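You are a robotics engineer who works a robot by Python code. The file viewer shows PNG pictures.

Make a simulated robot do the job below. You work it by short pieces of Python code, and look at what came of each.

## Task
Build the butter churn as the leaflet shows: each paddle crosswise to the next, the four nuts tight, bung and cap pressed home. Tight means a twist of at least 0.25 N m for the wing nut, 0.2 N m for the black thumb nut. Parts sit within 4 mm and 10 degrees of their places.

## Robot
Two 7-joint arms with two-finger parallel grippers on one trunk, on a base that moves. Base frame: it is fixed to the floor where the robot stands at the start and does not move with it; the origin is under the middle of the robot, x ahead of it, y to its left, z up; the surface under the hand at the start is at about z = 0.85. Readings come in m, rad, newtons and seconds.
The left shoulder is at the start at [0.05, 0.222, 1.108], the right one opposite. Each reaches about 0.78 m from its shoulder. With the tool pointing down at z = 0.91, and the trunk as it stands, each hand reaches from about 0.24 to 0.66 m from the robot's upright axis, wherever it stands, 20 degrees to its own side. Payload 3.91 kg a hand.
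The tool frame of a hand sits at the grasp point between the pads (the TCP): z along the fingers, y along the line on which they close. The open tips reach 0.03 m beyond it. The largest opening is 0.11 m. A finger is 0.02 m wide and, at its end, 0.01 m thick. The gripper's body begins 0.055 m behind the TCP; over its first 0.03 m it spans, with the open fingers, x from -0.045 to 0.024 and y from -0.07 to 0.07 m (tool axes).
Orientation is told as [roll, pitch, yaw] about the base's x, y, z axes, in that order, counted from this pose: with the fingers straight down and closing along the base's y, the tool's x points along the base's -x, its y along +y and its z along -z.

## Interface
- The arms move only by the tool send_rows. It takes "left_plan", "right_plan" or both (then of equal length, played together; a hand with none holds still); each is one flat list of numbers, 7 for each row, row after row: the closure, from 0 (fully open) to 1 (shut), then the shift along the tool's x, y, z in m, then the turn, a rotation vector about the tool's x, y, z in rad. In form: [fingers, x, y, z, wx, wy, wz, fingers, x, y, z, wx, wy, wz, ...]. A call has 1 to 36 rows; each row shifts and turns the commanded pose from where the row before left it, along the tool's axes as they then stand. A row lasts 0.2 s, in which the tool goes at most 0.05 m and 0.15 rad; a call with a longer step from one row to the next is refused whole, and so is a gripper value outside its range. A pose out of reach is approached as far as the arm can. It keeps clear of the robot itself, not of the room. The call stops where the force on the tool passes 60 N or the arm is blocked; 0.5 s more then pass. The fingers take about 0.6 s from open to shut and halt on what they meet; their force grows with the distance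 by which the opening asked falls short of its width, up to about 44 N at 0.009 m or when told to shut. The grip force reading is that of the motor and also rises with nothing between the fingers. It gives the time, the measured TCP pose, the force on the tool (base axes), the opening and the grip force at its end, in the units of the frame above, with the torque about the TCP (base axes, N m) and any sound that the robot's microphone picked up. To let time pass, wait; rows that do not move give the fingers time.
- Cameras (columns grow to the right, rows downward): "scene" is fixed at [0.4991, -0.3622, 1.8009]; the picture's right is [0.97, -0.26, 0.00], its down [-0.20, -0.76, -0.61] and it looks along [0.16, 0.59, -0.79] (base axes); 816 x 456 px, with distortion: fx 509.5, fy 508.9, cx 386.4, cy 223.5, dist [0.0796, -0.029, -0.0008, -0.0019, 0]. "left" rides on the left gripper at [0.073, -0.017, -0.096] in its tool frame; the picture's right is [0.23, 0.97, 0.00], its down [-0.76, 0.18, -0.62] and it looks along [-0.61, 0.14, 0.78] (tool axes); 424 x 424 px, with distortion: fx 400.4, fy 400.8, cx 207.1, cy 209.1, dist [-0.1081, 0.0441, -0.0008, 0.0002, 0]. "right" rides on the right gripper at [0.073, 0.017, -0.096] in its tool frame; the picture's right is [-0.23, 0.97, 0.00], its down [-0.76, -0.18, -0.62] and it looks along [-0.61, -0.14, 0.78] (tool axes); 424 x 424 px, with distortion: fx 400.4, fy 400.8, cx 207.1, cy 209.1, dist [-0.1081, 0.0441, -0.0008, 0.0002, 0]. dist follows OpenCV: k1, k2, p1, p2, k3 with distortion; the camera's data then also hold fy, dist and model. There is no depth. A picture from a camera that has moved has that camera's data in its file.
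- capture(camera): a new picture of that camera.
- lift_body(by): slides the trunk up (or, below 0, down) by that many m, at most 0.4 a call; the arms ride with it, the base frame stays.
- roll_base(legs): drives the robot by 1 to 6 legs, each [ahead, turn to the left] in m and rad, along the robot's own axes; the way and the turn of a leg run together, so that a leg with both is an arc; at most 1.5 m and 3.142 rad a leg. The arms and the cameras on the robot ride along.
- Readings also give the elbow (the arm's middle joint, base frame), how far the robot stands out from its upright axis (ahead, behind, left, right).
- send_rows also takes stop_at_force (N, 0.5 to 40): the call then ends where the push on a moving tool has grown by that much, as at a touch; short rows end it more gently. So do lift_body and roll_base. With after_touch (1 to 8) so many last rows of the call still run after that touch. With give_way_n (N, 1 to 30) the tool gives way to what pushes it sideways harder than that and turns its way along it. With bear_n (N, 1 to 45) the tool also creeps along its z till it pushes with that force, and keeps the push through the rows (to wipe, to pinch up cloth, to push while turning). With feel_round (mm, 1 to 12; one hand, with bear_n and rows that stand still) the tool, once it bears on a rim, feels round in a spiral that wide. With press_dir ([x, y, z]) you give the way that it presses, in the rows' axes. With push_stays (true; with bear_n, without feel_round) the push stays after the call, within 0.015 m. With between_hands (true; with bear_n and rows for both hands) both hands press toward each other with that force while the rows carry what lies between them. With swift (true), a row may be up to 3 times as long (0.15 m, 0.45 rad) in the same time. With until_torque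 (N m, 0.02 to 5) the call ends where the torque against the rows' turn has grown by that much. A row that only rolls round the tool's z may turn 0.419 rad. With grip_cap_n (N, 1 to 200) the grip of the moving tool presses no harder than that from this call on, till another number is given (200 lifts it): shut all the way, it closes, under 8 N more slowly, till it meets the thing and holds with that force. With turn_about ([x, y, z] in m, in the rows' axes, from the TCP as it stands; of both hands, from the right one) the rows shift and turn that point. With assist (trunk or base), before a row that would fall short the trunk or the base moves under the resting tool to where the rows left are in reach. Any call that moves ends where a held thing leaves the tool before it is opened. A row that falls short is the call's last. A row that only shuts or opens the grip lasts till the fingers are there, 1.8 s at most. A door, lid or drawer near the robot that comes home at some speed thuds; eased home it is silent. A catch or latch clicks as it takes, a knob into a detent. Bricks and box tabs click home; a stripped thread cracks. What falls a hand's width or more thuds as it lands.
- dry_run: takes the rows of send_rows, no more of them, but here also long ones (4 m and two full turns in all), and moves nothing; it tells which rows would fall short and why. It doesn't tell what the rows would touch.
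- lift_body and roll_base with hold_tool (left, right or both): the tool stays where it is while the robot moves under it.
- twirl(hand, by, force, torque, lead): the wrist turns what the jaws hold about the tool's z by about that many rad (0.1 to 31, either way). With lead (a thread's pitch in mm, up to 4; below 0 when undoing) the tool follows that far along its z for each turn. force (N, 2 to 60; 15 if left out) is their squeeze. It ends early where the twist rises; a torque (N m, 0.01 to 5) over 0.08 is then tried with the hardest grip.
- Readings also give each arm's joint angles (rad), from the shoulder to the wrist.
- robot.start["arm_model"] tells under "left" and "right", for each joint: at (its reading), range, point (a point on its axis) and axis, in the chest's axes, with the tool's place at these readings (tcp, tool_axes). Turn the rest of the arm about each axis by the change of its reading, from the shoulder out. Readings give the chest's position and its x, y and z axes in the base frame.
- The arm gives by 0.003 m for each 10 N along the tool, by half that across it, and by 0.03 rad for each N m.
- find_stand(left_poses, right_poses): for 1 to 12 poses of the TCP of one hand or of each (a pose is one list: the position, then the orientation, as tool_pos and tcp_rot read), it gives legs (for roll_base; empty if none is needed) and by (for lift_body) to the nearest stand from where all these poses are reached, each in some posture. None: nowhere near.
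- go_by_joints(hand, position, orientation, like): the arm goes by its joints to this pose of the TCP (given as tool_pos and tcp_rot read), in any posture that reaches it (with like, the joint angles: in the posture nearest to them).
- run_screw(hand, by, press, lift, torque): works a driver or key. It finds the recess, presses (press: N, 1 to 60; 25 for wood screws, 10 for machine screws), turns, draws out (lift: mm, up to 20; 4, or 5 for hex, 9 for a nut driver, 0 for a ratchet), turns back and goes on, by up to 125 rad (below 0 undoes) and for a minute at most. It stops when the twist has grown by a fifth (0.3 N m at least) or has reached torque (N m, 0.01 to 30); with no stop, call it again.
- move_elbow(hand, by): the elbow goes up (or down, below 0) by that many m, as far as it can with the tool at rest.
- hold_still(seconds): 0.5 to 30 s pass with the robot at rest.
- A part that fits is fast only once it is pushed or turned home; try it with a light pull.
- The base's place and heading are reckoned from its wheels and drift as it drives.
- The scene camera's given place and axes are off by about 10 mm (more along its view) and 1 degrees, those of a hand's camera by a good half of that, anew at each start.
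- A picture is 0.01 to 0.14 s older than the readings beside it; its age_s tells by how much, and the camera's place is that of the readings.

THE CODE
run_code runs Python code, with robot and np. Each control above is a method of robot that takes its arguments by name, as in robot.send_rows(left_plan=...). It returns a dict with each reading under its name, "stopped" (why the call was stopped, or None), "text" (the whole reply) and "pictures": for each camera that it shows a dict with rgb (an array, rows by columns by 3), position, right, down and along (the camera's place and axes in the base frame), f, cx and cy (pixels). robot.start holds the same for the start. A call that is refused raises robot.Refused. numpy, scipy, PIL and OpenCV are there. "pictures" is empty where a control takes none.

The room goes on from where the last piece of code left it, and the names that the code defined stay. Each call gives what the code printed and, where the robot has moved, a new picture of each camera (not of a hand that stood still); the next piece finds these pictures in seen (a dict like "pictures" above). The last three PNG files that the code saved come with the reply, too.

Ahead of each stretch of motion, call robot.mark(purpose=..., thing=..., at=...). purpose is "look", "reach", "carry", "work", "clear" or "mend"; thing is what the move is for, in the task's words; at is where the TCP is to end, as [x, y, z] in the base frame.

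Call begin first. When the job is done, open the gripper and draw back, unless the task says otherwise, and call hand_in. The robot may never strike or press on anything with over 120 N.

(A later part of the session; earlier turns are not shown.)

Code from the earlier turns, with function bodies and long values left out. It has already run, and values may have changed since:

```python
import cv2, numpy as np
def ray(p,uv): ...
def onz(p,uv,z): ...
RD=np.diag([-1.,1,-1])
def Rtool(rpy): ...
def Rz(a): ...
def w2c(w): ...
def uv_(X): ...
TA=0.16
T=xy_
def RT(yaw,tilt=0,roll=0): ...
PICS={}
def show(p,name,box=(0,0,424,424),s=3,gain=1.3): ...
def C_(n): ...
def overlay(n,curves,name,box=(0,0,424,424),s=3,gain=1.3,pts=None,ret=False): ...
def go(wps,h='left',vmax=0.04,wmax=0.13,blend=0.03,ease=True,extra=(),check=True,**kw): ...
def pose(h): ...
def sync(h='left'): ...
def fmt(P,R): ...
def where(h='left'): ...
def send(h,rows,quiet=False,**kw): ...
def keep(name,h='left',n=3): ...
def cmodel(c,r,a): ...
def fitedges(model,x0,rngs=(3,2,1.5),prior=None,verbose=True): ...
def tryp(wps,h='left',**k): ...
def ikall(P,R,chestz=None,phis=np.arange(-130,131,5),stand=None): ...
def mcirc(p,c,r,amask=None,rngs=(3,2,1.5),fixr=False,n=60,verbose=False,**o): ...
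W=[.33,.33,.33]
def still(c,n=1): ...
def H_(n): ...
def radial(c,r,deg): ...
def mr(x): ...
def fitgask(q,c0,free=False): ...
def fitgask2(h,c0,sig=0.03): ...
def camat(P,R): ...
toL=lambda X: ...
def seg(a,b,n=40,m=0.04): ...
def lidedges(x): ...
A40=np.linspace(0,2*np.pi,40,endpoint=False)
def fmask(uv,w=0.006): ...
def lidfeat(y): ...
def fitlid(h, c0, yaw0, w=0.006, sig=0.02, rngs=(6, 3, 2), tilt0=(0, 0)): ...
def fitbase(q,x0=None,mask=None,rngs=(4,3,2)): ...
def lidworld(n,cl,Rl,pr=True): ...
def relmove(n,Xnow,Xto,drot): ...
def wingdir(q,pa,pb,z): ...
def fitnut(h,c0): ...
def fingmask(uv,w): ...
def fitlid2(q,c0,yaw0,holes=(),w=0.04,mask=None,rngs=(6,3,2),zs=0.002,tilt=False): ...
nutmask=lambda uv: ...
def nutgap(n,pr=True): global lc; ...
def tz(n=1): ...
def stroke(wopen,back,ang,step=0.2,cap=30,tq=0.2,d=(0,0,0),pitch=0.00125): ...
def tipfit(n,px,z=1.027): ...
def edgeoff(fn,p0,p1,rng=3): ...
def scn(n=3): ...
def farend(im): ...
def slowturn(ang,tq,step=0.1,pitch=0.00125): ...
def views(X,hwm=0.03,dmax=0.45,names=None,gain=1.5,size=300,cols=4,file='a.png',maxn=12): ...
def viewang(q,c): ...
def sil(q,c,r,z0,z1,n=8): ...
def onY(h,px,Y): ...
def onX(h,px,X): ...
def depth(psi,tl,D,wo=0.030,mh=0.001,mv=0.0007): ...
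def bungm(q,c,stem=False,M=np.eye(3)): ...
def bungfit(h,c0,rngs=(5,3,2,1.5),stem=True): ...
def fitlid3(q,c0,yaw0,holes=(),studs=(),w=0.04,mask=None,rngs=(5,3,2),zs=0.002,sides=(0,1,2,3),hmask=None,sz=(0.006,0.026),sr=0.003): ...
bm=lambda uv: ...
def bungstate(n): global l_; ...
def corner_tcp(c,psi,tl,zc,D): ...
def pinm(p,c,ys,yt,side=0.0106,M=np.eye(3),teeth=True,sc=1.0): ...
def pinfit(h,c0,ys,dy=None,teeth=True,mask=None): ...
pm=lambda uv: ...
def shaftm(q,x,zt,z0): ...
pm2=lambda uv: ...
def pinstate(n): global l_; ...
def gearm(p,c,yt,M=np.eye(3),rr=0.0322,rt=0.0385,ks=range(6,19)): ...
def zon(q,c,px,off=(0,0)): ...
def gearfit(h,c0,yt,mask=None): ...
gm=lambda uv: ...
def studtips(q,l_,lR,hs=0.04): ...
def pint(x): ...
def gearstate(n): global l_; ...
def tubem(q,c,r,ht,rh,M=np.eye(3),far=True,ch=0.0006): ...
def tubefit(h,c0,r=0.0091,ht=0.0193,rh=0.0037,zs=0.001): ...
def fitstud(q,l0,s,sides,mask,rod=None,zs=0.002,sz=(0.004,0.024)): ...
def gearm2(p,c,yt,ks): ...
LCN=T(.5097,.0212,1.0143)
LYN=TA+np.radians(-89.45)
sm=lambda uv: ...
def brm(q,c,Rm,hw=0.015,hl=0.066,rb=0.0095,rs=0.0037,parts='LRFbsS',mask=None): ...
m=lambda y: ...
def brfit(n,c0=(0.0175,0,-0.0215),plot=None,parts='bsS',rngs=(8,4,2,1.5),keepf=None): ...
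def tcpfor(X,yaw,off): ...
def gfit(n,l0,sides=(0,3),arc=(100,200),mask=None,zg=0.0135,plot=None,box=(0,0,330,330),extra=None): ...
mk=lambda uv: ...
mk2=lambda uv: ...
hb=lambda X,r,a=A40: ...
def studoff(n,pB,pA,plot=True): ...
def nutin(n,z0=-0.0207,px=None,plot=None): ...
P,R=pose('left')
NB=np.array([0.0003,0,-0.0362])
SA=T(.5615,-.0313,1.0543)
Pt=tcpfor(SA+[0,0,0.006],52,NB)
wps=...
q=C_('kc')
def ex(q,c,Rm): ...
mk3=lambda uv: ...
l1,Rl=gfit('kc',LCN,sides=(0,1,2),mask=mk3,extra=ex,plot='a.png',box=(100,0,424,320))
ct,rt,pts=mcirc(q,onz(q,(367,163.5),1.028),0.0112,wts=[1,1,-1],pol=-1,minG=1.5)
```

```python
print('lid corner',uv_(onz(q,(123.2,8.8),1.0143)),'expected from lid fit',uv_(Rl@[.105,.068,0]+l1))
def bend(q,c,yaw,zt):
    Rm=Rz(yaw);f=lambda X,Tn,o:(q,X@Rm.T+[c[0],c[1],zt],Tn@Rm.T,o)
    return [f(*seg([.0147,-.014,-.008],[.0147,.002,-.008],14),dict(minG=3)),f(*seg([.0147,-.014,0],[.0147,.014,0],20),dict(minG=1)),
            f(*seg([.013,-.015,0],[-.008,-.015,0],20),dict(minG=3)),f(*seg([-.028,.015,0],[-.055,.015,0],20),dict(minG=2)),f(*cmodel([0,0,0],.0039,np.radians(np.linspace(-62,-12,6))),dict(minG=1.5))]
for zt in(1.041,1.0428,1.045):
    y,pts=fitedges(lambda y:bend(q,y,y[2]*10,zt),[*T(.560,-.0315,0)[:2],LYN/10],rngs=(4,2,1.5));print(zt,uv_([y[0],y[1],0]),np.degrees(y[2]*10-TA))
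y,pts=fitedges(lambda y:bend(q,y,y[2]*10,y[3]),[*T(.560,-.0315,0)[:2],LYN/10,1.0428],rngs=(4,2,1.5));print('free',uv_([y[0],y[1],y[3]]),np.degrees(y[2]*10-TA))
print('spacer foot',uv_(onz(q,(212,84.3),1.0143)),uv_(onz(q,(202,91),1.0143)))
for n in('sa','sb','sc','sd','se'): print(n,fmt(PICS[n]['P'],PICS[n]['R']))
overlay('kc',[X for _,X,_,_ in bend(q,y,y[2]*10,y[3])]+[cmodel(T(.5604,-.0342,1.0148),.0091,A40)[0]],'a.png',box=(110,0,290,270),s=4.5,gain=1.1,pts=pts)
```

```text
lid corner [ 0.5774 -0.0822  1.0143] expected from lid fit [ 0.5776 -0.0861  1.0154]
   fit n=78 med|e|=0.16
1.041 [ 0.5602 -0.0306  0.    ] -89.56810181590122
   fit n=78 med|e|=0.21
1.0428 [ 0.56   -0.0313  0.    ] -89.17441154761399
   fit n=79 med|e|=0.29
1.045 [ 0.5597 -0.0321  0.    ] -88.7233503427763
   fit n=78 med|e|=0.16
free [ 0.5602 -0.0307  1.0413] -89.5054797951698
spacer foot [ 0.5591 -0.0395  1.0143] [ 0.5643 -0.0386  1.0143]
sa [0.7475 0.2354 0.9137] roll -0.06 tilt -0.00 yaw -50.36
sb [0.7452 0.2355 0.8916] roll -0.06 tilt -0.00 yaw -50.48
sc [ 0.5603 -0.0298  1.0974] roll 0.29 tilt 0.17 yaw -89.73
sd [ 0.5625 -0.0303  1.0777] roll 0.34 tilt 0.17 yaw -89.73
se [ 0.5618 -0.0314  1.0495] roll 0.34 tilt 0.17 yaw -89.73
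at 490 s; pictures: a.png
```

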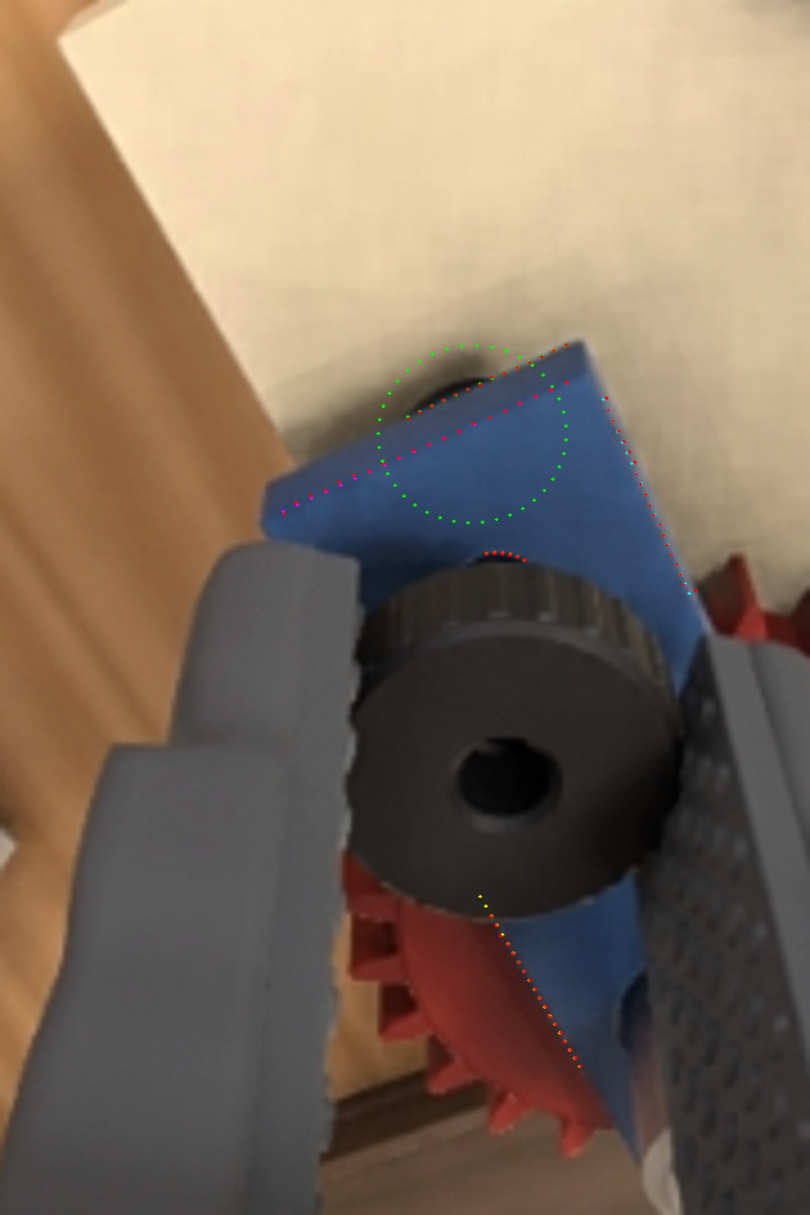

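```python
def lidall(q,y):
    Rm=Rz(y[3]*10);c=y[:3];f=lambda X,Tn,o:(q,X@Rm.T+c,Tn@Rm.T,o)
    L=[f(*seg([.105,.067,0],[.105,.058,0],8),dict(minG=1.0)),f(*seg([.103,.068,0],[.066,.068,0],25),dict(minG=2.5)),f(*seg([-.105,-.012,0],[-.105,-.02,0],5),dict(minG=2.5)),f(*seg([-.105,.012,0],[-.105,.02,0],6),dict(minG=2.5))]
    L.append(f(*cmodel([y[4],y[5],0.0137],0.0112,A40),dict(wts=[1,1,-1],pol=-1,minG=1.5)))
    b=Rm@[.053+y[6],.051+y[7],0]+c
    return L+bend(q,b,y[3]*10+y[8]*10,c[2]+0.028)
y0=np.r_[T(.5098,.0222,1.0115),LYN/10,0,0,0,0,0]
y,pts=fitedges(lambda y:lidall(q,y),y0,rngs=(5,3,2,1.5),prior=lambda y:np.r_[y[4:8]/0.0005*0.5,y[8]*10/0.005*0.5])
Rm=Rz(y[3]*10);print(uv_(y[:3]),np.degrees(y[3]*10-TA),y[4:].round(4),'stud',uv_(Rm@[.053,.051,0.04]+y[:3]))
overlay('kc',[X for _,X,_,_ in lidall(q,y)],'a.png',box=(110,0,424,320),s=3.5,gain=1.1,pts=pts)
print('nut bottom',uv_(q['tP']+q['tR']@RD@NB))
```

```text
fit n=155 med|e|=0.17
[0.5088 0.021  1.014 ] -89.4262653361959 [ 0.0011  0.0003 -0.0005 -0.0002  0.0001] stud [ 0.5603 -0.0315  1.054 ]
nut bottom [ 0.5601 -0.032   1.0566]
at 490 s; pictures: a.png
```

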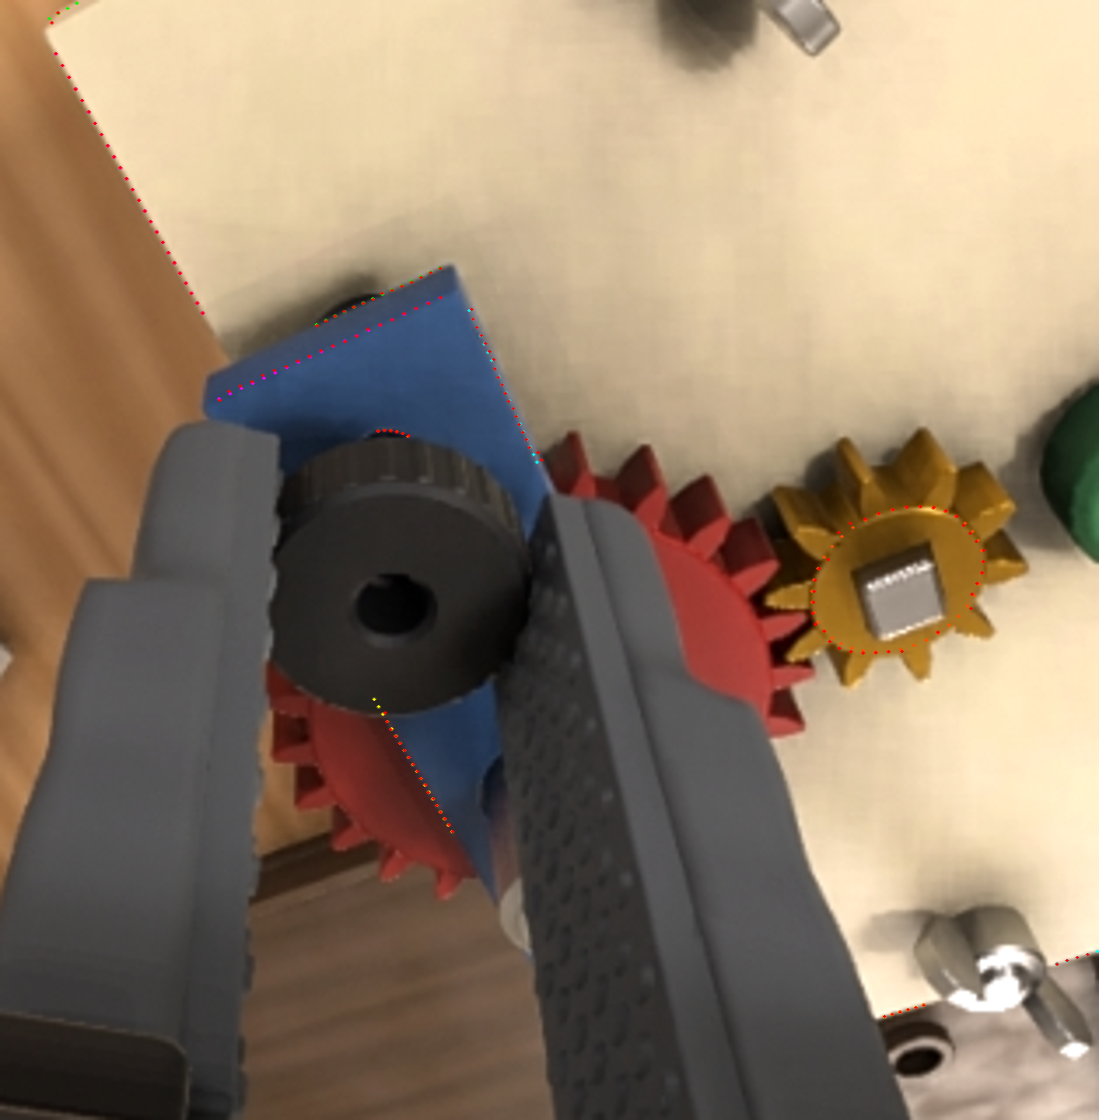

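```python
sync();P,R=pose('left');d=T(0.0003,0.0008,0)
go([(P+d-[0,0,0.001],R,1.0,0.001),(P+d-[0,0,0.014],R,1.0,0.002)],blend=0.0003,ease=False,stop_at_force=3)
keep('kd');show(PICS['kd'],'a.png',box=(110,30,330,250),s=4.5,gain=1.6)
q=C_('kd');print('nut bottom',uv_(q['tP']+q['tR']@RD@NB));NH=nutin('kd')
```

```text
t=491.2 left F [-0.1  0.4  0.2] T [ 0.05  0.03 -0.02] w 0.0241 gf 26.5 elb [0.55 0.25 1.24] q [1.756, 0.628, -1.602, 1.108, 1.672, -1.71, 2.506] chest z 1.1906 stopped: stopped in row 6 (left hand): the force on the tool changed by as much as was asked; the commanded pose now lies on the row's line, as far along as the tool got
    stopped in row 6 (left hand): the force on the tool changed by as much as was asked; the commanded pose now lies on the row's line, as far along as the tool got
   cmd  [ 0.5608 -0.031   1.0881] roll 0.21 tilt 0.08 yaw 51.87
   read [ 0.5613 -0.0309  1.0889] roll 0.23 tilt 0.06 yaw 51.85
   cam  [ 0.5603 -0.0311  1.0873] roll 0.19 tilt 0.10 yaw 51.89
nut bottom [ 0.5604 -0.0308  1.0511]
nut hole at assumed z [ 0.0001  0.0001 -0.0207] r 0.0034  on Y=0: [ 0.0002  0.0001 -0.0208]
at 491 s; pictures: scene, left, a.png
```

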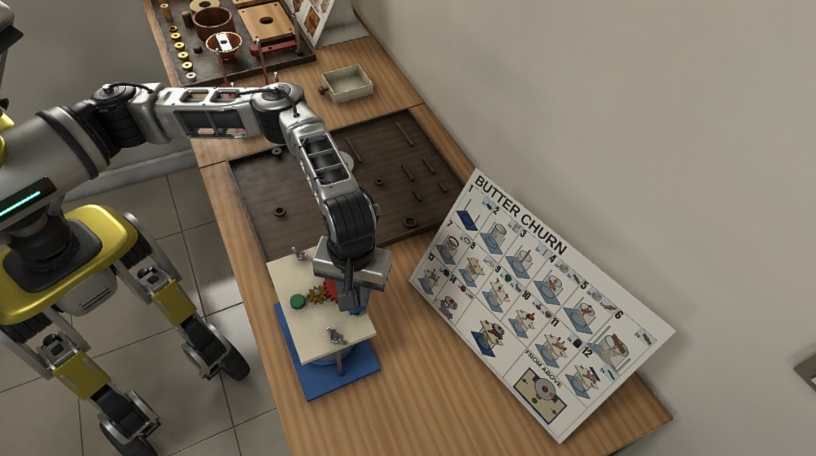

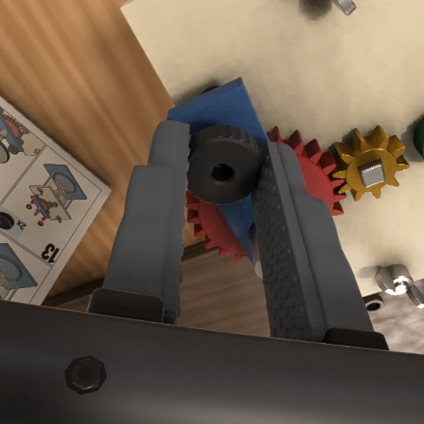

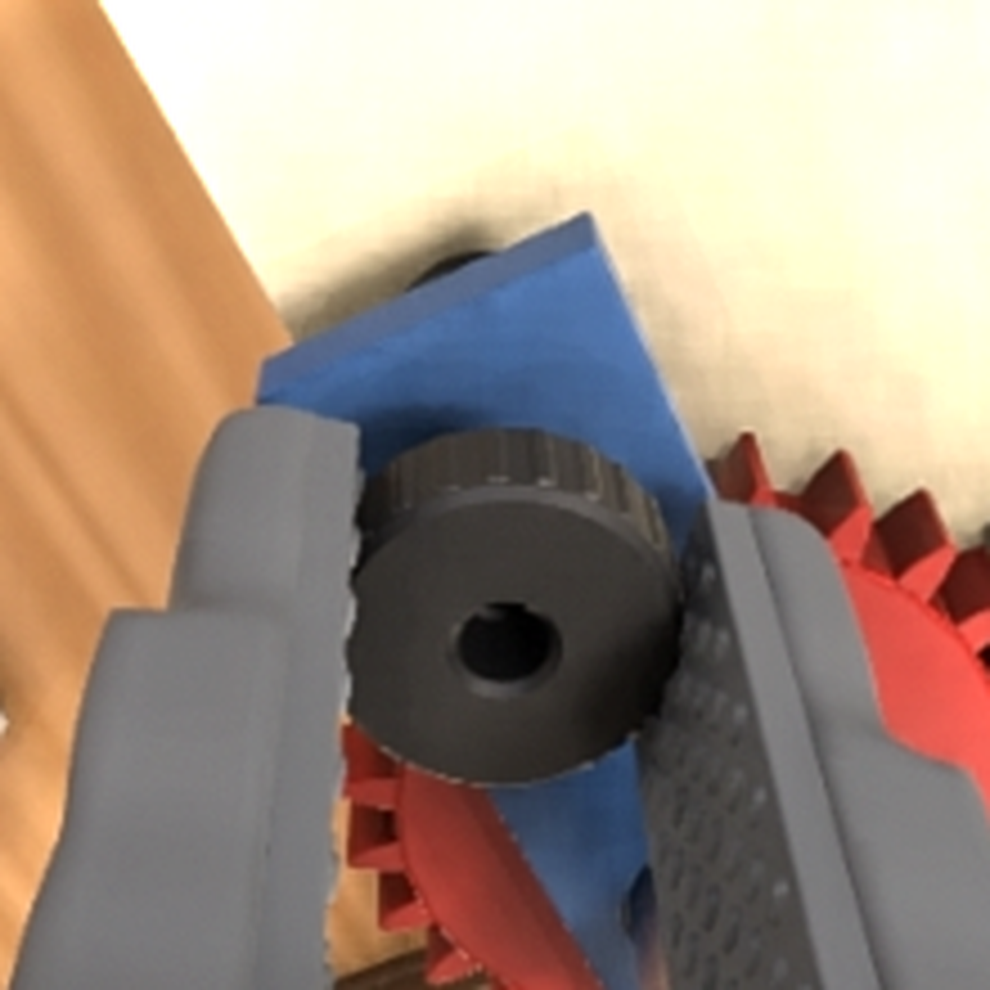

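```python
def bendfit(n,c0=T(.560,-.0315,0),z0=1.0425):
    q=C_(n)
    for free in(0,1):
        y,pts=fitedges(lambda y:bend(q,y,y[2]*10,y[3])[:4],[*c0[:2],LYN/10,z0],rngs=(4,2,1.5),verbose=False,prior=None if free else (lambda y:np.r_[(y[3]-z0)/1e-5]));print(n,'hole',uv_([y[0],y[1],y[3]]),np.degrees(y[2]*10-TA).round(2))
    print('   nut axis',uv_(q['tP']+q['tR']@RD@NB))
bendfit('kc');bendfit('kd')
for n,px in(('kc',(367,163.5)),('kd',(371.5,168))):
    q=C_(n);ct,rt,pts=mcirc(q,onz(q,px,1.028),0.0112,wts=[1,1,-1],pol=-1,minG=1.5);print('pinion disc',uv_(ct),rt)
```

```text
kc hole [ 0.5601 -0.0312  1.0425] -89.22
kc hole [ 0.5604 -0.03    1.0393] -90.01
   nut axis [ 0.5601 -0.032   1.0566]
kd hole [ 0.5596 -0.0313  1.0425] -89.3
kd hole [ 0.5599 -0.0303  1.0397] -90.04
   nut axis [ 0.5604 -0.0308  1.0511]
pinion disc [0.5093 0.0197 1.028 ] 0.01130136651429571
pinion disc [0.5089 0.0197 1.028 ] 0.011299261141035593
at 491 s; pictures: none, as the robot has not moved
```

```python
robot.mark(purpose='work',thing='black thumb nut',at=T(.5605,-.031,1.079).tolist())
r=send('left',still(1.0,6),bear_n=5,give_way_n=1.5);where()
keep('ke');show(PICS['ke'],'a.png',box=(110,30,330,250),s=4.5,gain=1.6)
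bendfit('ke');NH=nutin('ke')
```

```text
t=492.7 left F [-1.2  1.1  2.4] T [0.11 0.09 0.01] w 0.0241 gf 26.8 elb [0.55 0.26 1.24] q [1.744, 0.632, -1.6, 1.115, 1.669, -1.7, 2.508] chest z 1.1898 stopped: None
   cmd  [ 0.5611 -0.0313  1.0823] roll 0.22 tilt 0.11 yaw 51.76
   read [ 0.5612 -0.0311  1.0823] roll 0.23 tilt 0.06 yaw 51.74
   cam  [ 0.5609 -0.0316  1.0823] roll 0.21 tilt 0.16 yaw 51.78
ke hole [ 0.5609 -0.0317  1.0425] -89.5
ke hole [ 0.5609 -0.0318  1.0426] -89.48
   nut axis [ 0.5611 -0.0312  1.0461]
nut hole at assumed z [ 0.0001  0.0001 -0.0207] r 0.0034  on Y=0: [ 0.0001  0.0001 -0.0207]
at 493 s; pictures: scene, left, a.png
```

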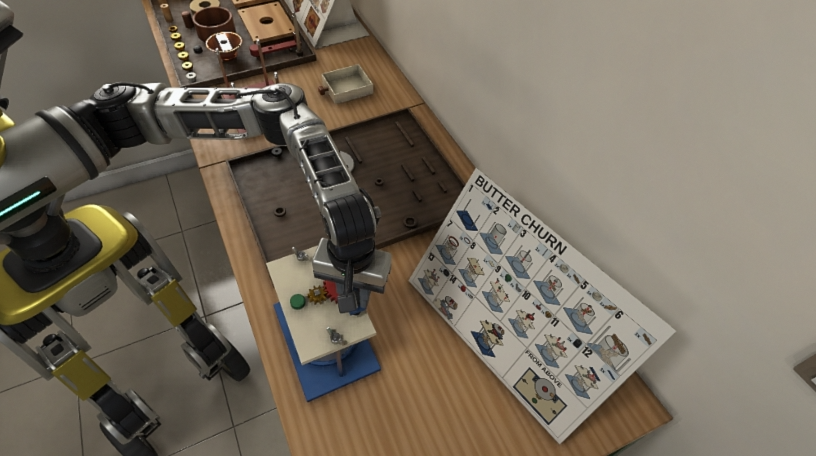

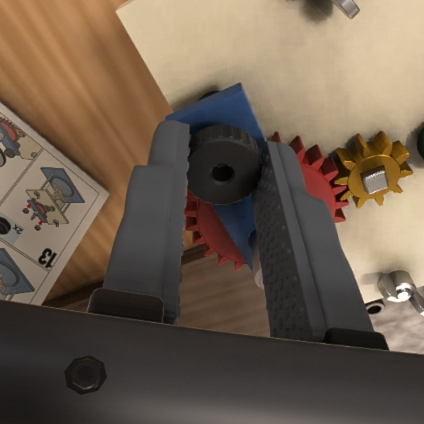

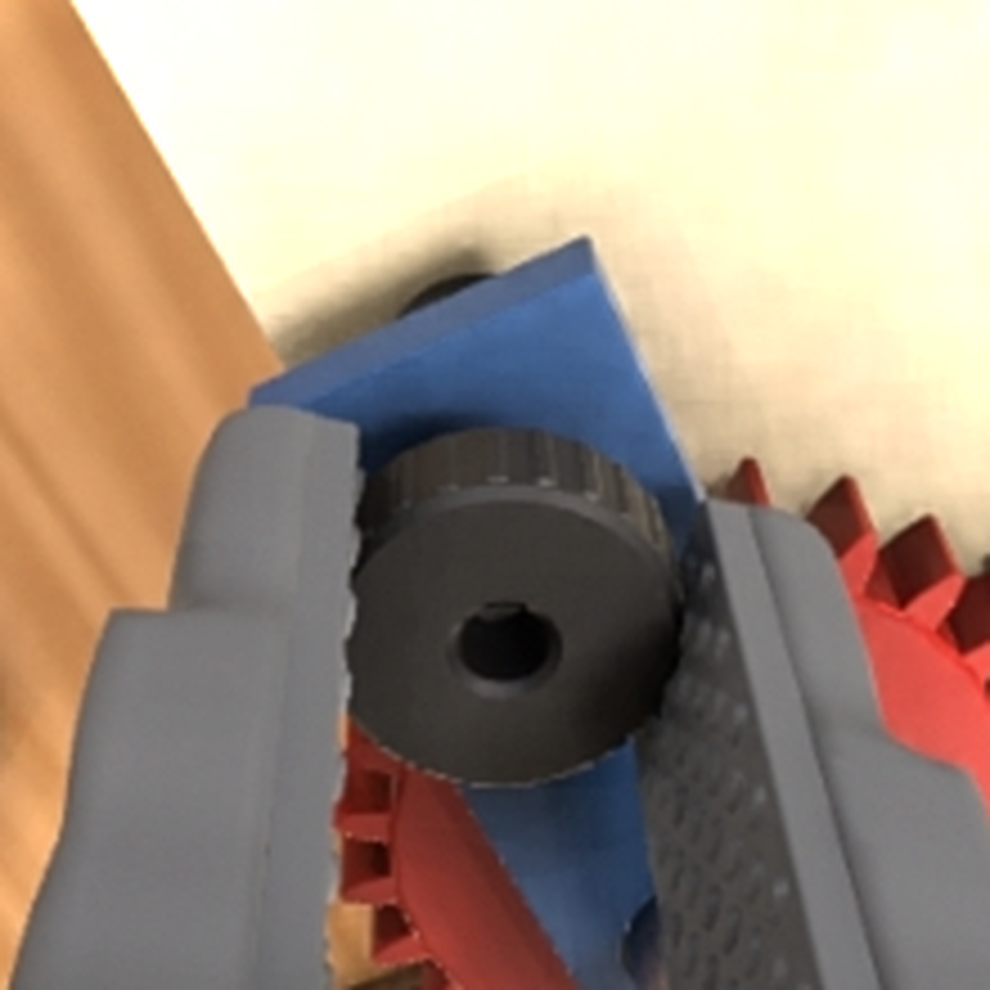

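```python
def rep(r):
    P,R=np.array(r['left_tool_pos']),Rtool(r['left_tcp_rot'])
    print('t=%.1f'%r['t'],'P',uv_(P),'yaw %.1f'%np.degrees(np.arctan2(-R[1,0],-R[0,0])-TA),'tilt',np.degrees(np.arccos(-R[2,2])).round(2),'F',uv_(r['left_force']).round(1),'T',uv_(r['left_wrist_torque']),'w',r['left_grip_width'],'q',r['left_joint angles'],r['stopped'])
    print([l for l in r['text'].split('\n') if l.strip() and not l.startswith(('left_','right_','t:','trunk','robot x','stands','chest','left joints','right joints'))])
r=send('left',[[1.0,0,0,0,0,0,0.36]]*14,quiet=True,bear_n=3,until_torque=0.2);rep(r)
keep('kf');show(PICS['kf'],'a.png',s=2.5,gain=1.5);NH=nutin('kf')
```

```text
t=496.0 P [ 0.5624 -0.0309  1.0818] yaw 122.5 tilt 0.21 F [-1.7  1.5  2.5] T [0.0147 0.028  0.02  ] w 0.024 q [1.62, 0.621, -1.365, 1.115, 1.503, -1.803, -2.539] None
[]
nut hole at assumed z [ 0.0002 -0.     -0.0207] r 0.0034  on Y=0: [ 0.0007  0.0001 -0.0215]
at 496 s; pictures: scene, left, a.png
```

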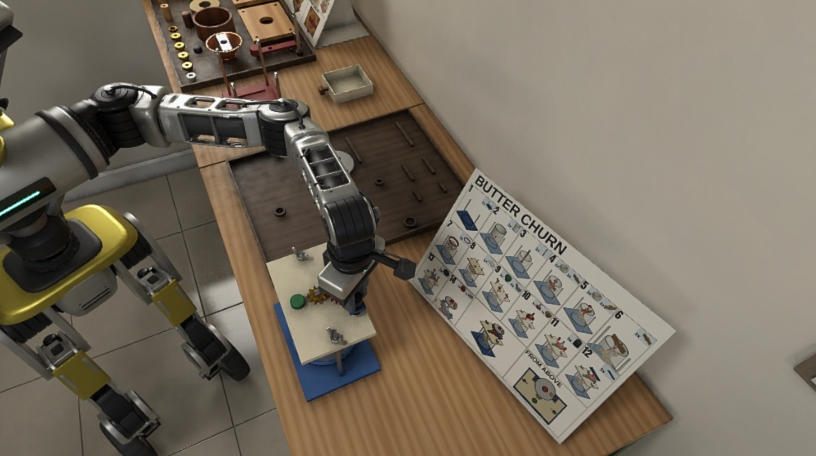

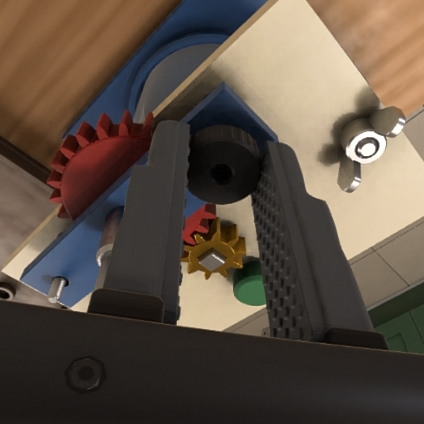

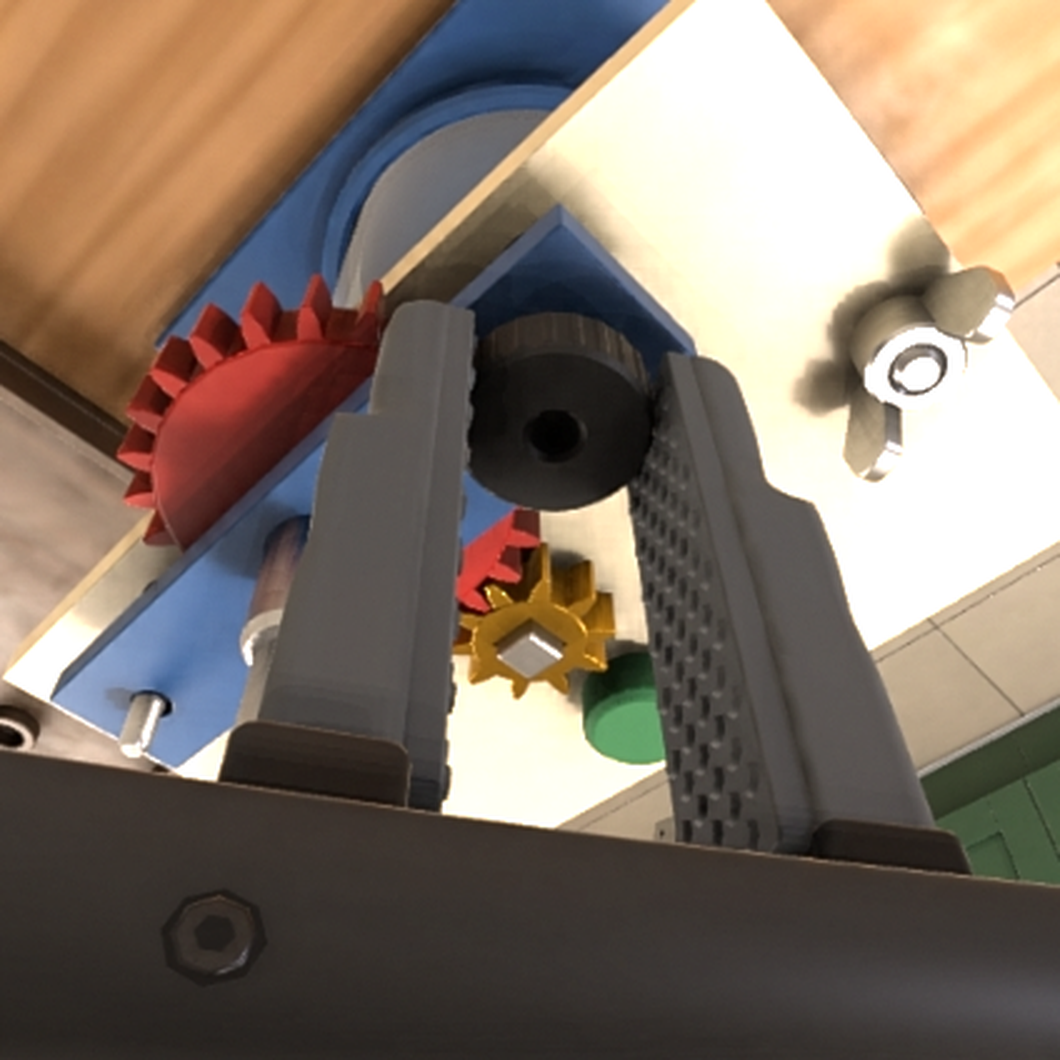

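```python
def stroke2(back=5.04,ang=5.04,tq=0.12,cap=25,d=(0,0,0),wopen=0.033,step=0.36):
    P,R=pose('left');n=int(np.ceil(back/0.41));c=w2c(wopen)
    dl=R.T@T(*d)
    send('left',[[c,0,0,0,0,0,0],[c,*dl,0,0,-0.1]]+[[c,0,0,0,0,0,-(back-0.1)/n]]*n,quiet=True)
    r=send('left',[[1.0,0,0,0,0,0,0]],quiet=True,grip_cap_n=cap)
    print('   gripped w',r['left_grip_width'],r['left_grasp_force'],'F',uv_(r['left_force']).round(1),'P',uv_(r['left_tool_pos']),'q7',r['left_joint angles'][6])
    n=int(np.ceil(ang/step))
    r=send('left',[[1.0,0,0,0,0,0,ang/n]]*n,quiet=True,until_torque=tq,bear_n=2);rep(r);return r
r=stroke2()
keep('kg');show(PICS['kg'],'a.png',s=2.5,gain=1.5);NH=nutin('kg')
```

```text
gripped w 0.025 25.5 F [0.7 1.  0. ] P [ 0.5614 -0.0304  1.0808] q7 2.506
t=504.0 P [ 0.5608 -0.03    1.0798] yaw 122.9 tilt 0.18 F [ 0.6 -0.5  0.2] T [-0.0344 -0.0248  0.02  ] w 0.025 q [1.562, 0.618, -1.258, 1.129, 1.429, -1.843, -2.531] None
[]
nut hole at assumed z [ 0.0008 -0.0002 -0.0207] r 0.0037  on Y=0: [ 0.0017  0.0001 -0.0221]
at 504 s; pictures: scene, a.png
```

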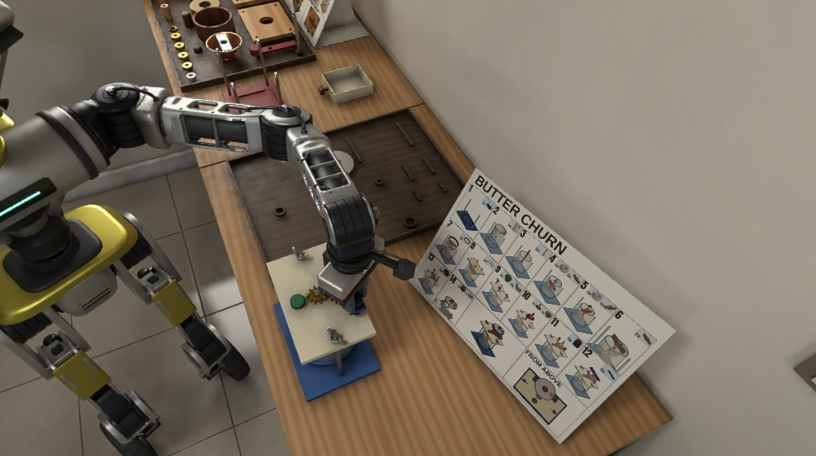

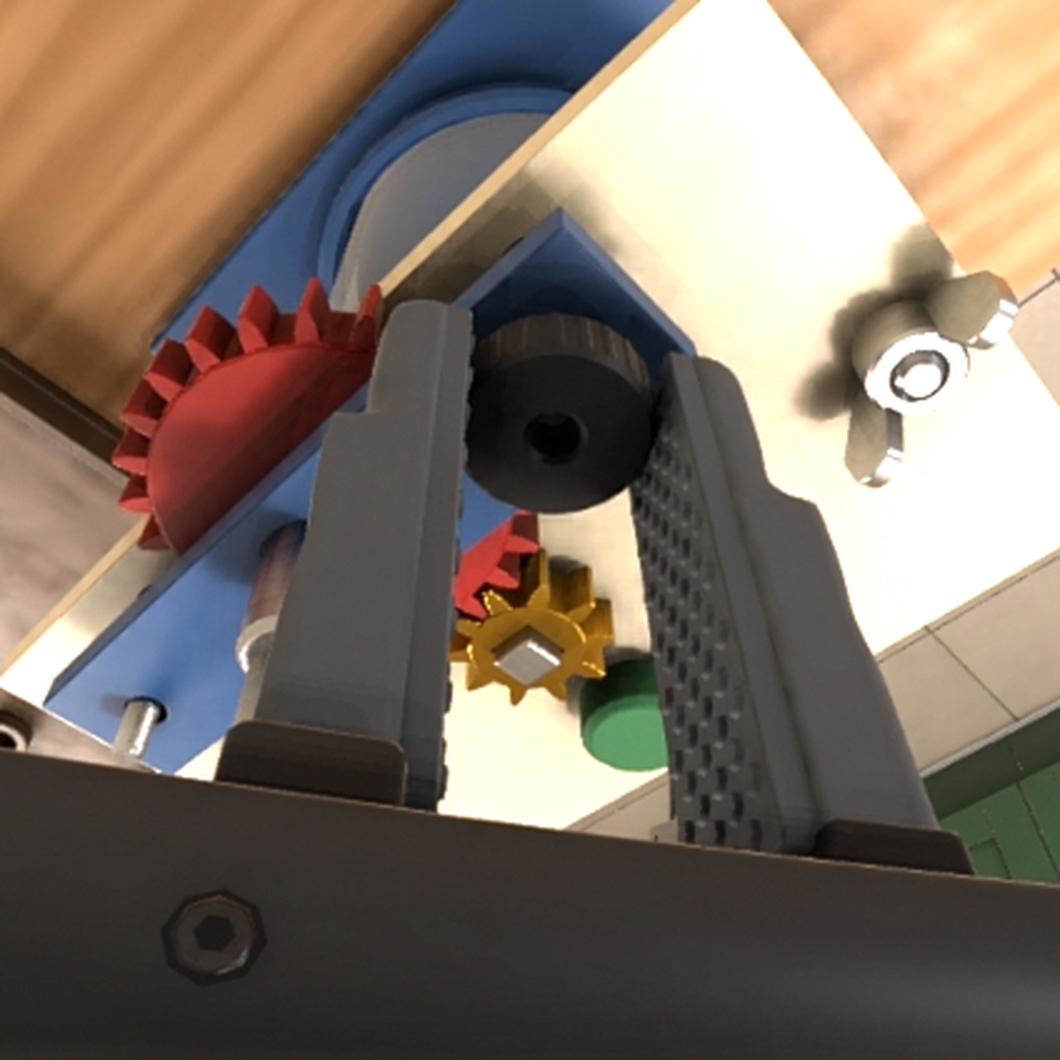

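```python
for i in range(3):
    r=stroke2(d=(0,0,0.0005))
    if r['stopped']: break
keep('kh');show(PICS['kh'],'a.png',s=2.5,gain=1.5);NH=nutin('kh')
```

```text
gripped w 0.0251 22.0 F [-0.4  0.1  0.1] P [ 0.5605 -0.0296  1.0806] q7 2.499
t=511.8 P [ 0.5618 -0.0305  1.0782] yaw 122.7 tilt 0.13 F [-0.1 -1.2  2.4] T [ 0.0099 -0.0016  0.05  ] w 0.0246 q [1.536, 0.616, -1.22, 1.138, 1.398, -1.855, -2.534] None
[]
   gripped w 0.0245 21.9 F [ 1.5 -3.7 -0.4] P [ 0.5631 -0.0289  1.0798] q7 2.503
t=519.6 P [ 0.561  -0.0288  1.0792] yaw 122.7 tilt 0.21 F [-2.8 -0.7  2.3] T [-0.0032 -0.0197  0.03  ] w 0.0246 q [1.534, 0.616, -1.225, 1.134, 1.403, -1.855, -2.534] None
[]
   gripped w 0.0253 22.0 F [-1.6  1.6  0. ] P [ 0.5614 -0.0299  1.0782] q7 2.499
t=527.6 P [ 0.5613 -0.0302  1.0764] yaw 122.3 tilt 0.42 F [-4.6  0.   1. ] T [0.0525 0.0118 0.1   ] w 0.0253 q [1.536, 0.616, -1.234, 1.129, 1.41, -1.85, -2.545] None
[]
nut hole at assumed z [-0.0006 -0.     -0.0207] r 0.0036  on Y=0: [-0.0002  0.0001 -0.0213]
at 528 s; pictures: scene, a.png
```

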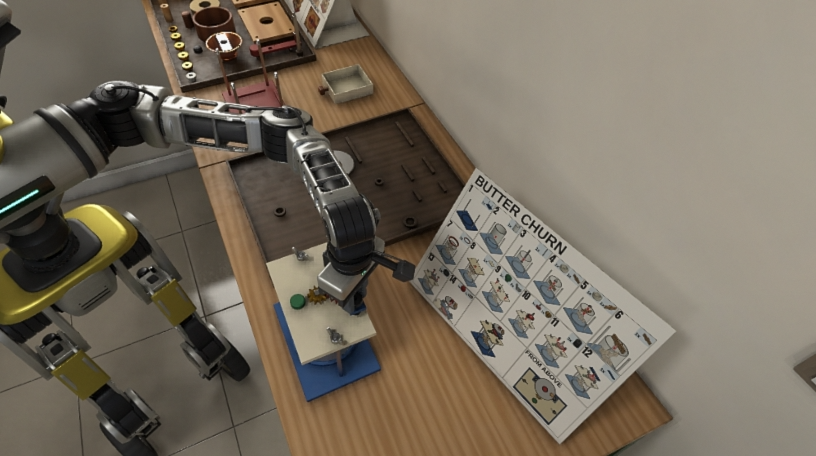

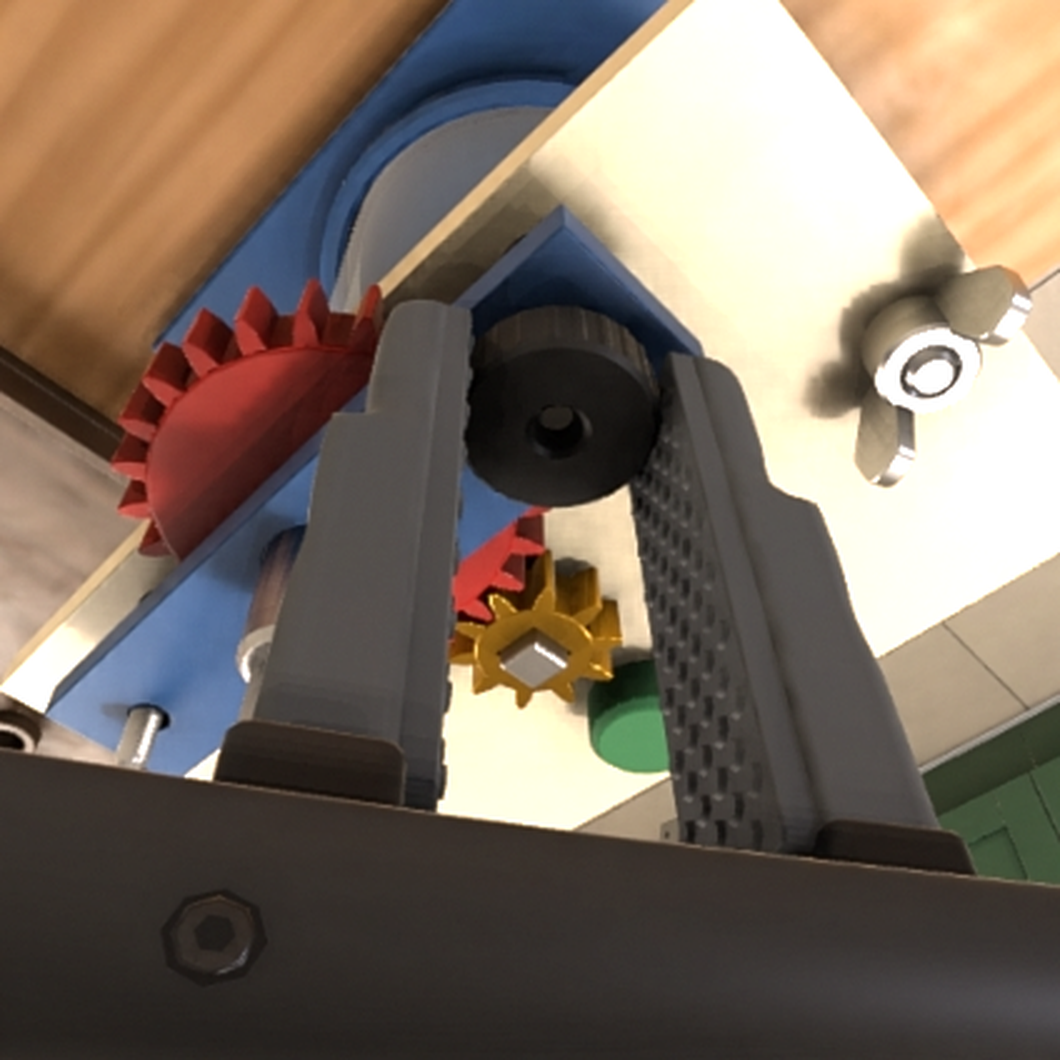

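```python
def regrip(back,d=(0,0,0),wopen=0.033,cap=200):
    P,R=pose('left');n=int(np.ceil((back-0.1)/0.41));c=w2c(wopen);dl=R.T@T(*d)
    send('left',[[c,0,0,0,0,0,0],[c,*dl,0,0,-0.1]]+[[c,0,0,0,0,0,-(back-0.1)/n]]*n,quiet=True)
    r=send('left',[[1.0,0,0,0,0,0,0]],quiet=True,grip_cap_n=cap);rep(r)
regrip(1.3,d=(-0.0004,0,0.0003))
r=slowturn(0.5,0.36,step=0.1)
```

```text
t=530.6 P [ 0.5647 -0.0302  1.0769] yaw -162.9 tilt 0.24 F [ 2.3 -3.6  0.2] T [ 0.0557  0.0315 -0.03  ] w 0.024 q [1.504, 0.609, -1.175, 1.134, 1.361, -1.873, -1.243] None
[]
t=533.1 P [ 0.5629 -0.0317  1.0773] yaw 169.2 F [-0.3 -0.2  0.8] T [ 0.0446 -0.0376  0.    ] w 0.024 q7 -1.733 stopped in row 5 (left hand): the torque grew by the amount asked; the commanded pose is now the measured one
['stopped in row 5 (left hand): the torque grew by the amount asked; the commanded pose is now the measured one']
at 533 s; pictures: scene, left
```

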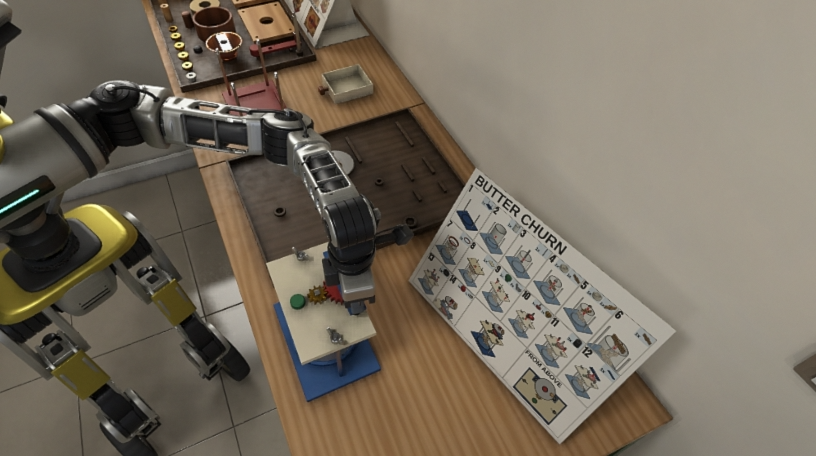

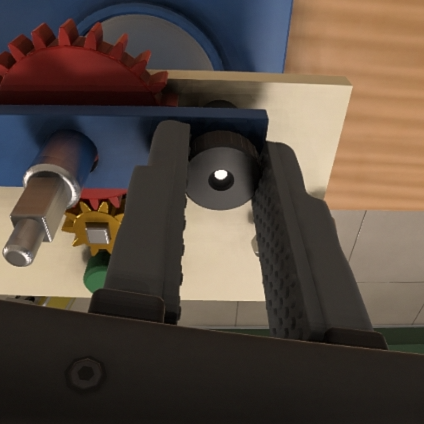

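```python
r=send('left',[[1.0,0,0,0,0,0,0.025]]*2+still(1.0,2),quiet=True);rep(r)
keep('ki');show(PICS['ki'],'a.png',s=2.5,gain=1.4)
```

```text
t=534.0 P [ 0.5629 -0.0318  1.0773] yaw 167.1 tilt 0.24 F [ 1.9 -1.9  2.4] T [ 0.0675 -0.021   0.37  ] w 0.024 q [1.508, 0.611, -1.182, 1.134, 1.365, -1.864, -1.766] None
[]
at 534 s; pictures: scene, a.png
```

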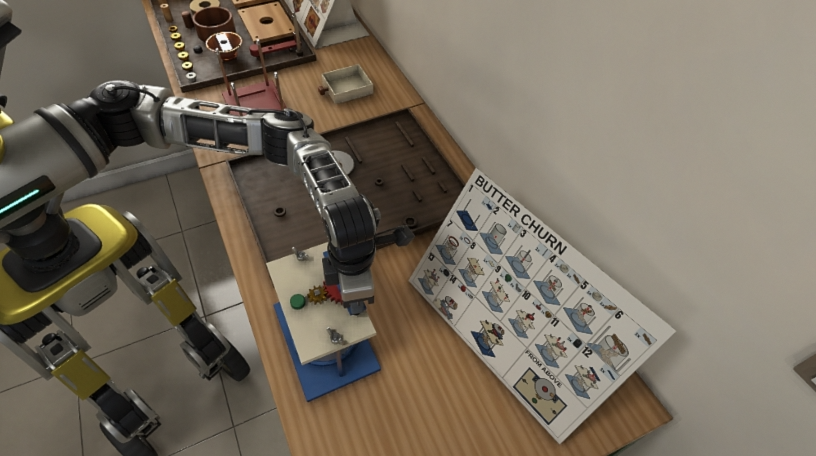

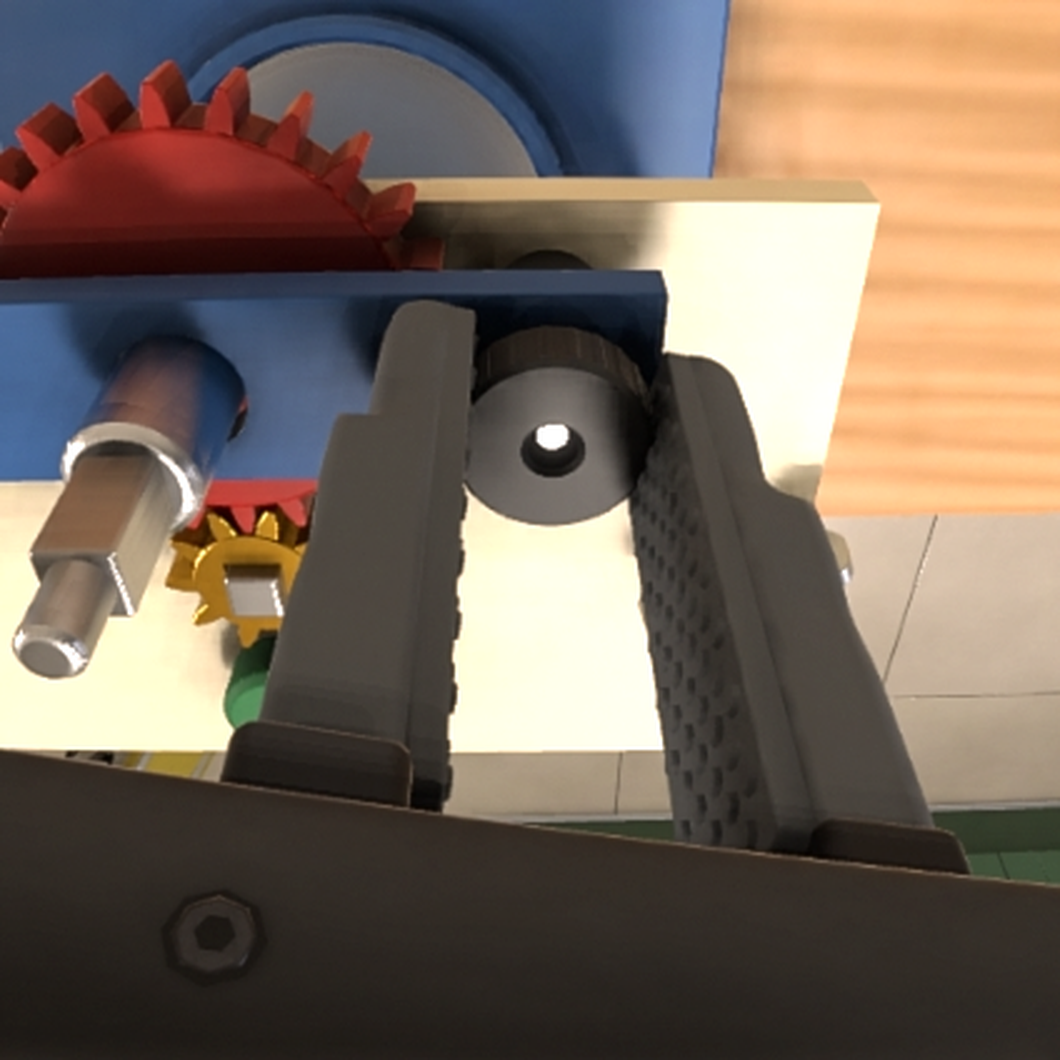

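```python
def tri(obs):
    A=np.zeros((3,3));b=np.zeros(3)
    for q,px in obs:
        d=ray(q,px)[0];d=d/np.linalg.norm(d);M=np.eye(3)-np.outer(d,d);A+=M;b+=M@q['position']
    return np.linalg.solve(A,b)
o=[(C_('ra'),(321+260/4.878,230+214/4.878)),(C_('ld'),(339+253/6.452,291+245/6.452)),(C_('la'),(327+247/9.091,305+231/9.091))]
print(uv_(tri(o)),[uv_(onz(q,px,.871)) for q,px in o])
print('ring',uv_(onz(C_('la'),(306+17/3.333,288+155/3.333),.873)))
for n in('ra','ld','la'): print(n,fmt(PICS[n]['P'],PICS[n]['R']),PICS[n]['q'])
for yw in(-90,90):
    o=ikall(T(.57,.55,.892),RT(yw,0))
    for x in o:
        if x[1]==0 and x[0]%20==0 and x[4]>0.02: print(yw,x[0],x[2],np.round(x[3],1),round(x[4],2),uv_(x[5]).round(2))
```

```text
[0.5651 0.5578 0.8697] [array([0.5642, 0.556 , 0.871 ]), array([0.565 , 0.5576, 0.871 ]), array([0.5661, 0.5543, 0.871 ])]
ring [0.6122 0.54   0.873 ]
ra [0.5511 0.4127 0.9433] roll -0.23 tilt 0.11 yaw 29.91 [1.709, 2.304, -1.869, 2.368, 1.363, -1.497, 1.724]
ld [0.6664 0.3403 0.9673] roll -0.06 tilt -0.17 yaw 67.95 [1.676, 1.871, -1.758, 1.901, 1.513, -1.496, 2.339]
la [0.6056 0.2161 1.0391] roll -0.06 tilt -0.34 yaw 56.04 [1.763, 1.508, -1.63, 1.946, 1.632, -1.682, 2.534]
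-90 -120 0 [ 0.9  0.4  1.9  2.1 -1.  -1.8 -3. ] 0.04 [0.5  0.28 1.02]
-90 -120 1 [0.9 0.4 1.9 2.1 2.1 1.8 0.2] 0.19 [0.5  0.28 1.02]
-90 -100 1 [1.2 0.5 2.  2.1 2.  1.5 0. ] 0.41 [0.54 0.26 1.1 ]
-90 -80 1 [ 1.5  0.6  2.   2.1  1.8  1.3 -0.1] 0.41 [0.57 0.28 1.18]
-90 -60 1 [ 1.9  0.7  2.   2.1  1.7  1.  -0.1] 0.41 [0.58 0.32 1.25]
-90 -40 1 [ 2.3  0.8  1.9  2.1  1.5  0.6 -0.1] 0.41 [0.57 0.37 1.31]
-90 -20 1 [ 2.7  0.9  1.7  2.1  1.2  0.3 -0. ] 0.26 [0.55 0.45 1.35]
-90 120 0 [-0.9  0.3  1.3  2.1  1.  -1.8 -1.2] 0.19 [0.31 0.65 1.02]
-90 120 1 [-0.9  0.3  1.3  2.1 -2.1  1.8  2. ] 0.19 [0.31 0.65 1.02]
90 -120 0 [ 0.9  0.4  1.9  2.1 -1.  -1.8  0.2] 0.19 [0.5  0.28 1.02]
90 -120 1 [ 0.9  0.4  1.9  2.1  2.1  1.8 -3. ] 0.04 [0.5  0.28 1.02]
90 -100 0 [ 1.2  0.5  2.   2.1 -1.2 -1.5  0. ] 0.41 [0.54 0.26 1.1 ]
90 -80 0 [ 1.5  0.6  2.   2.1 -1.3 -1.3 -0.1] 0.41 [0.57 0.28 1.18]
90 -60 0 [ 1.9  0.7  2.   2.1 -1.5 -1.  -0.1] 0.41 [0.58 0.32 1.25]
90 -40 0 [ 2.3  0.8  1.9  2.1 -1.6 -0.6 -0.1] 0.41 [0.57 0.37 1.31]
90 -20 0 [ 2.7  0.9  1.7  2.1 -1.9 -0.3 -0. ] 0.26 [0.55 0.45 1.35]
90 120 0 [-0.9  0.3  1.3  2.1  1.  -1.8  2. ] 0.19 [0.31 0.65 1.02]
90 120 1 [-0.9  0.3  1.3  2.1 -2.1  1.8 -1.2] 0.19 [0.31 0.65 1.02]
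at 534 s; pictures: none, as the robot has not moved
```

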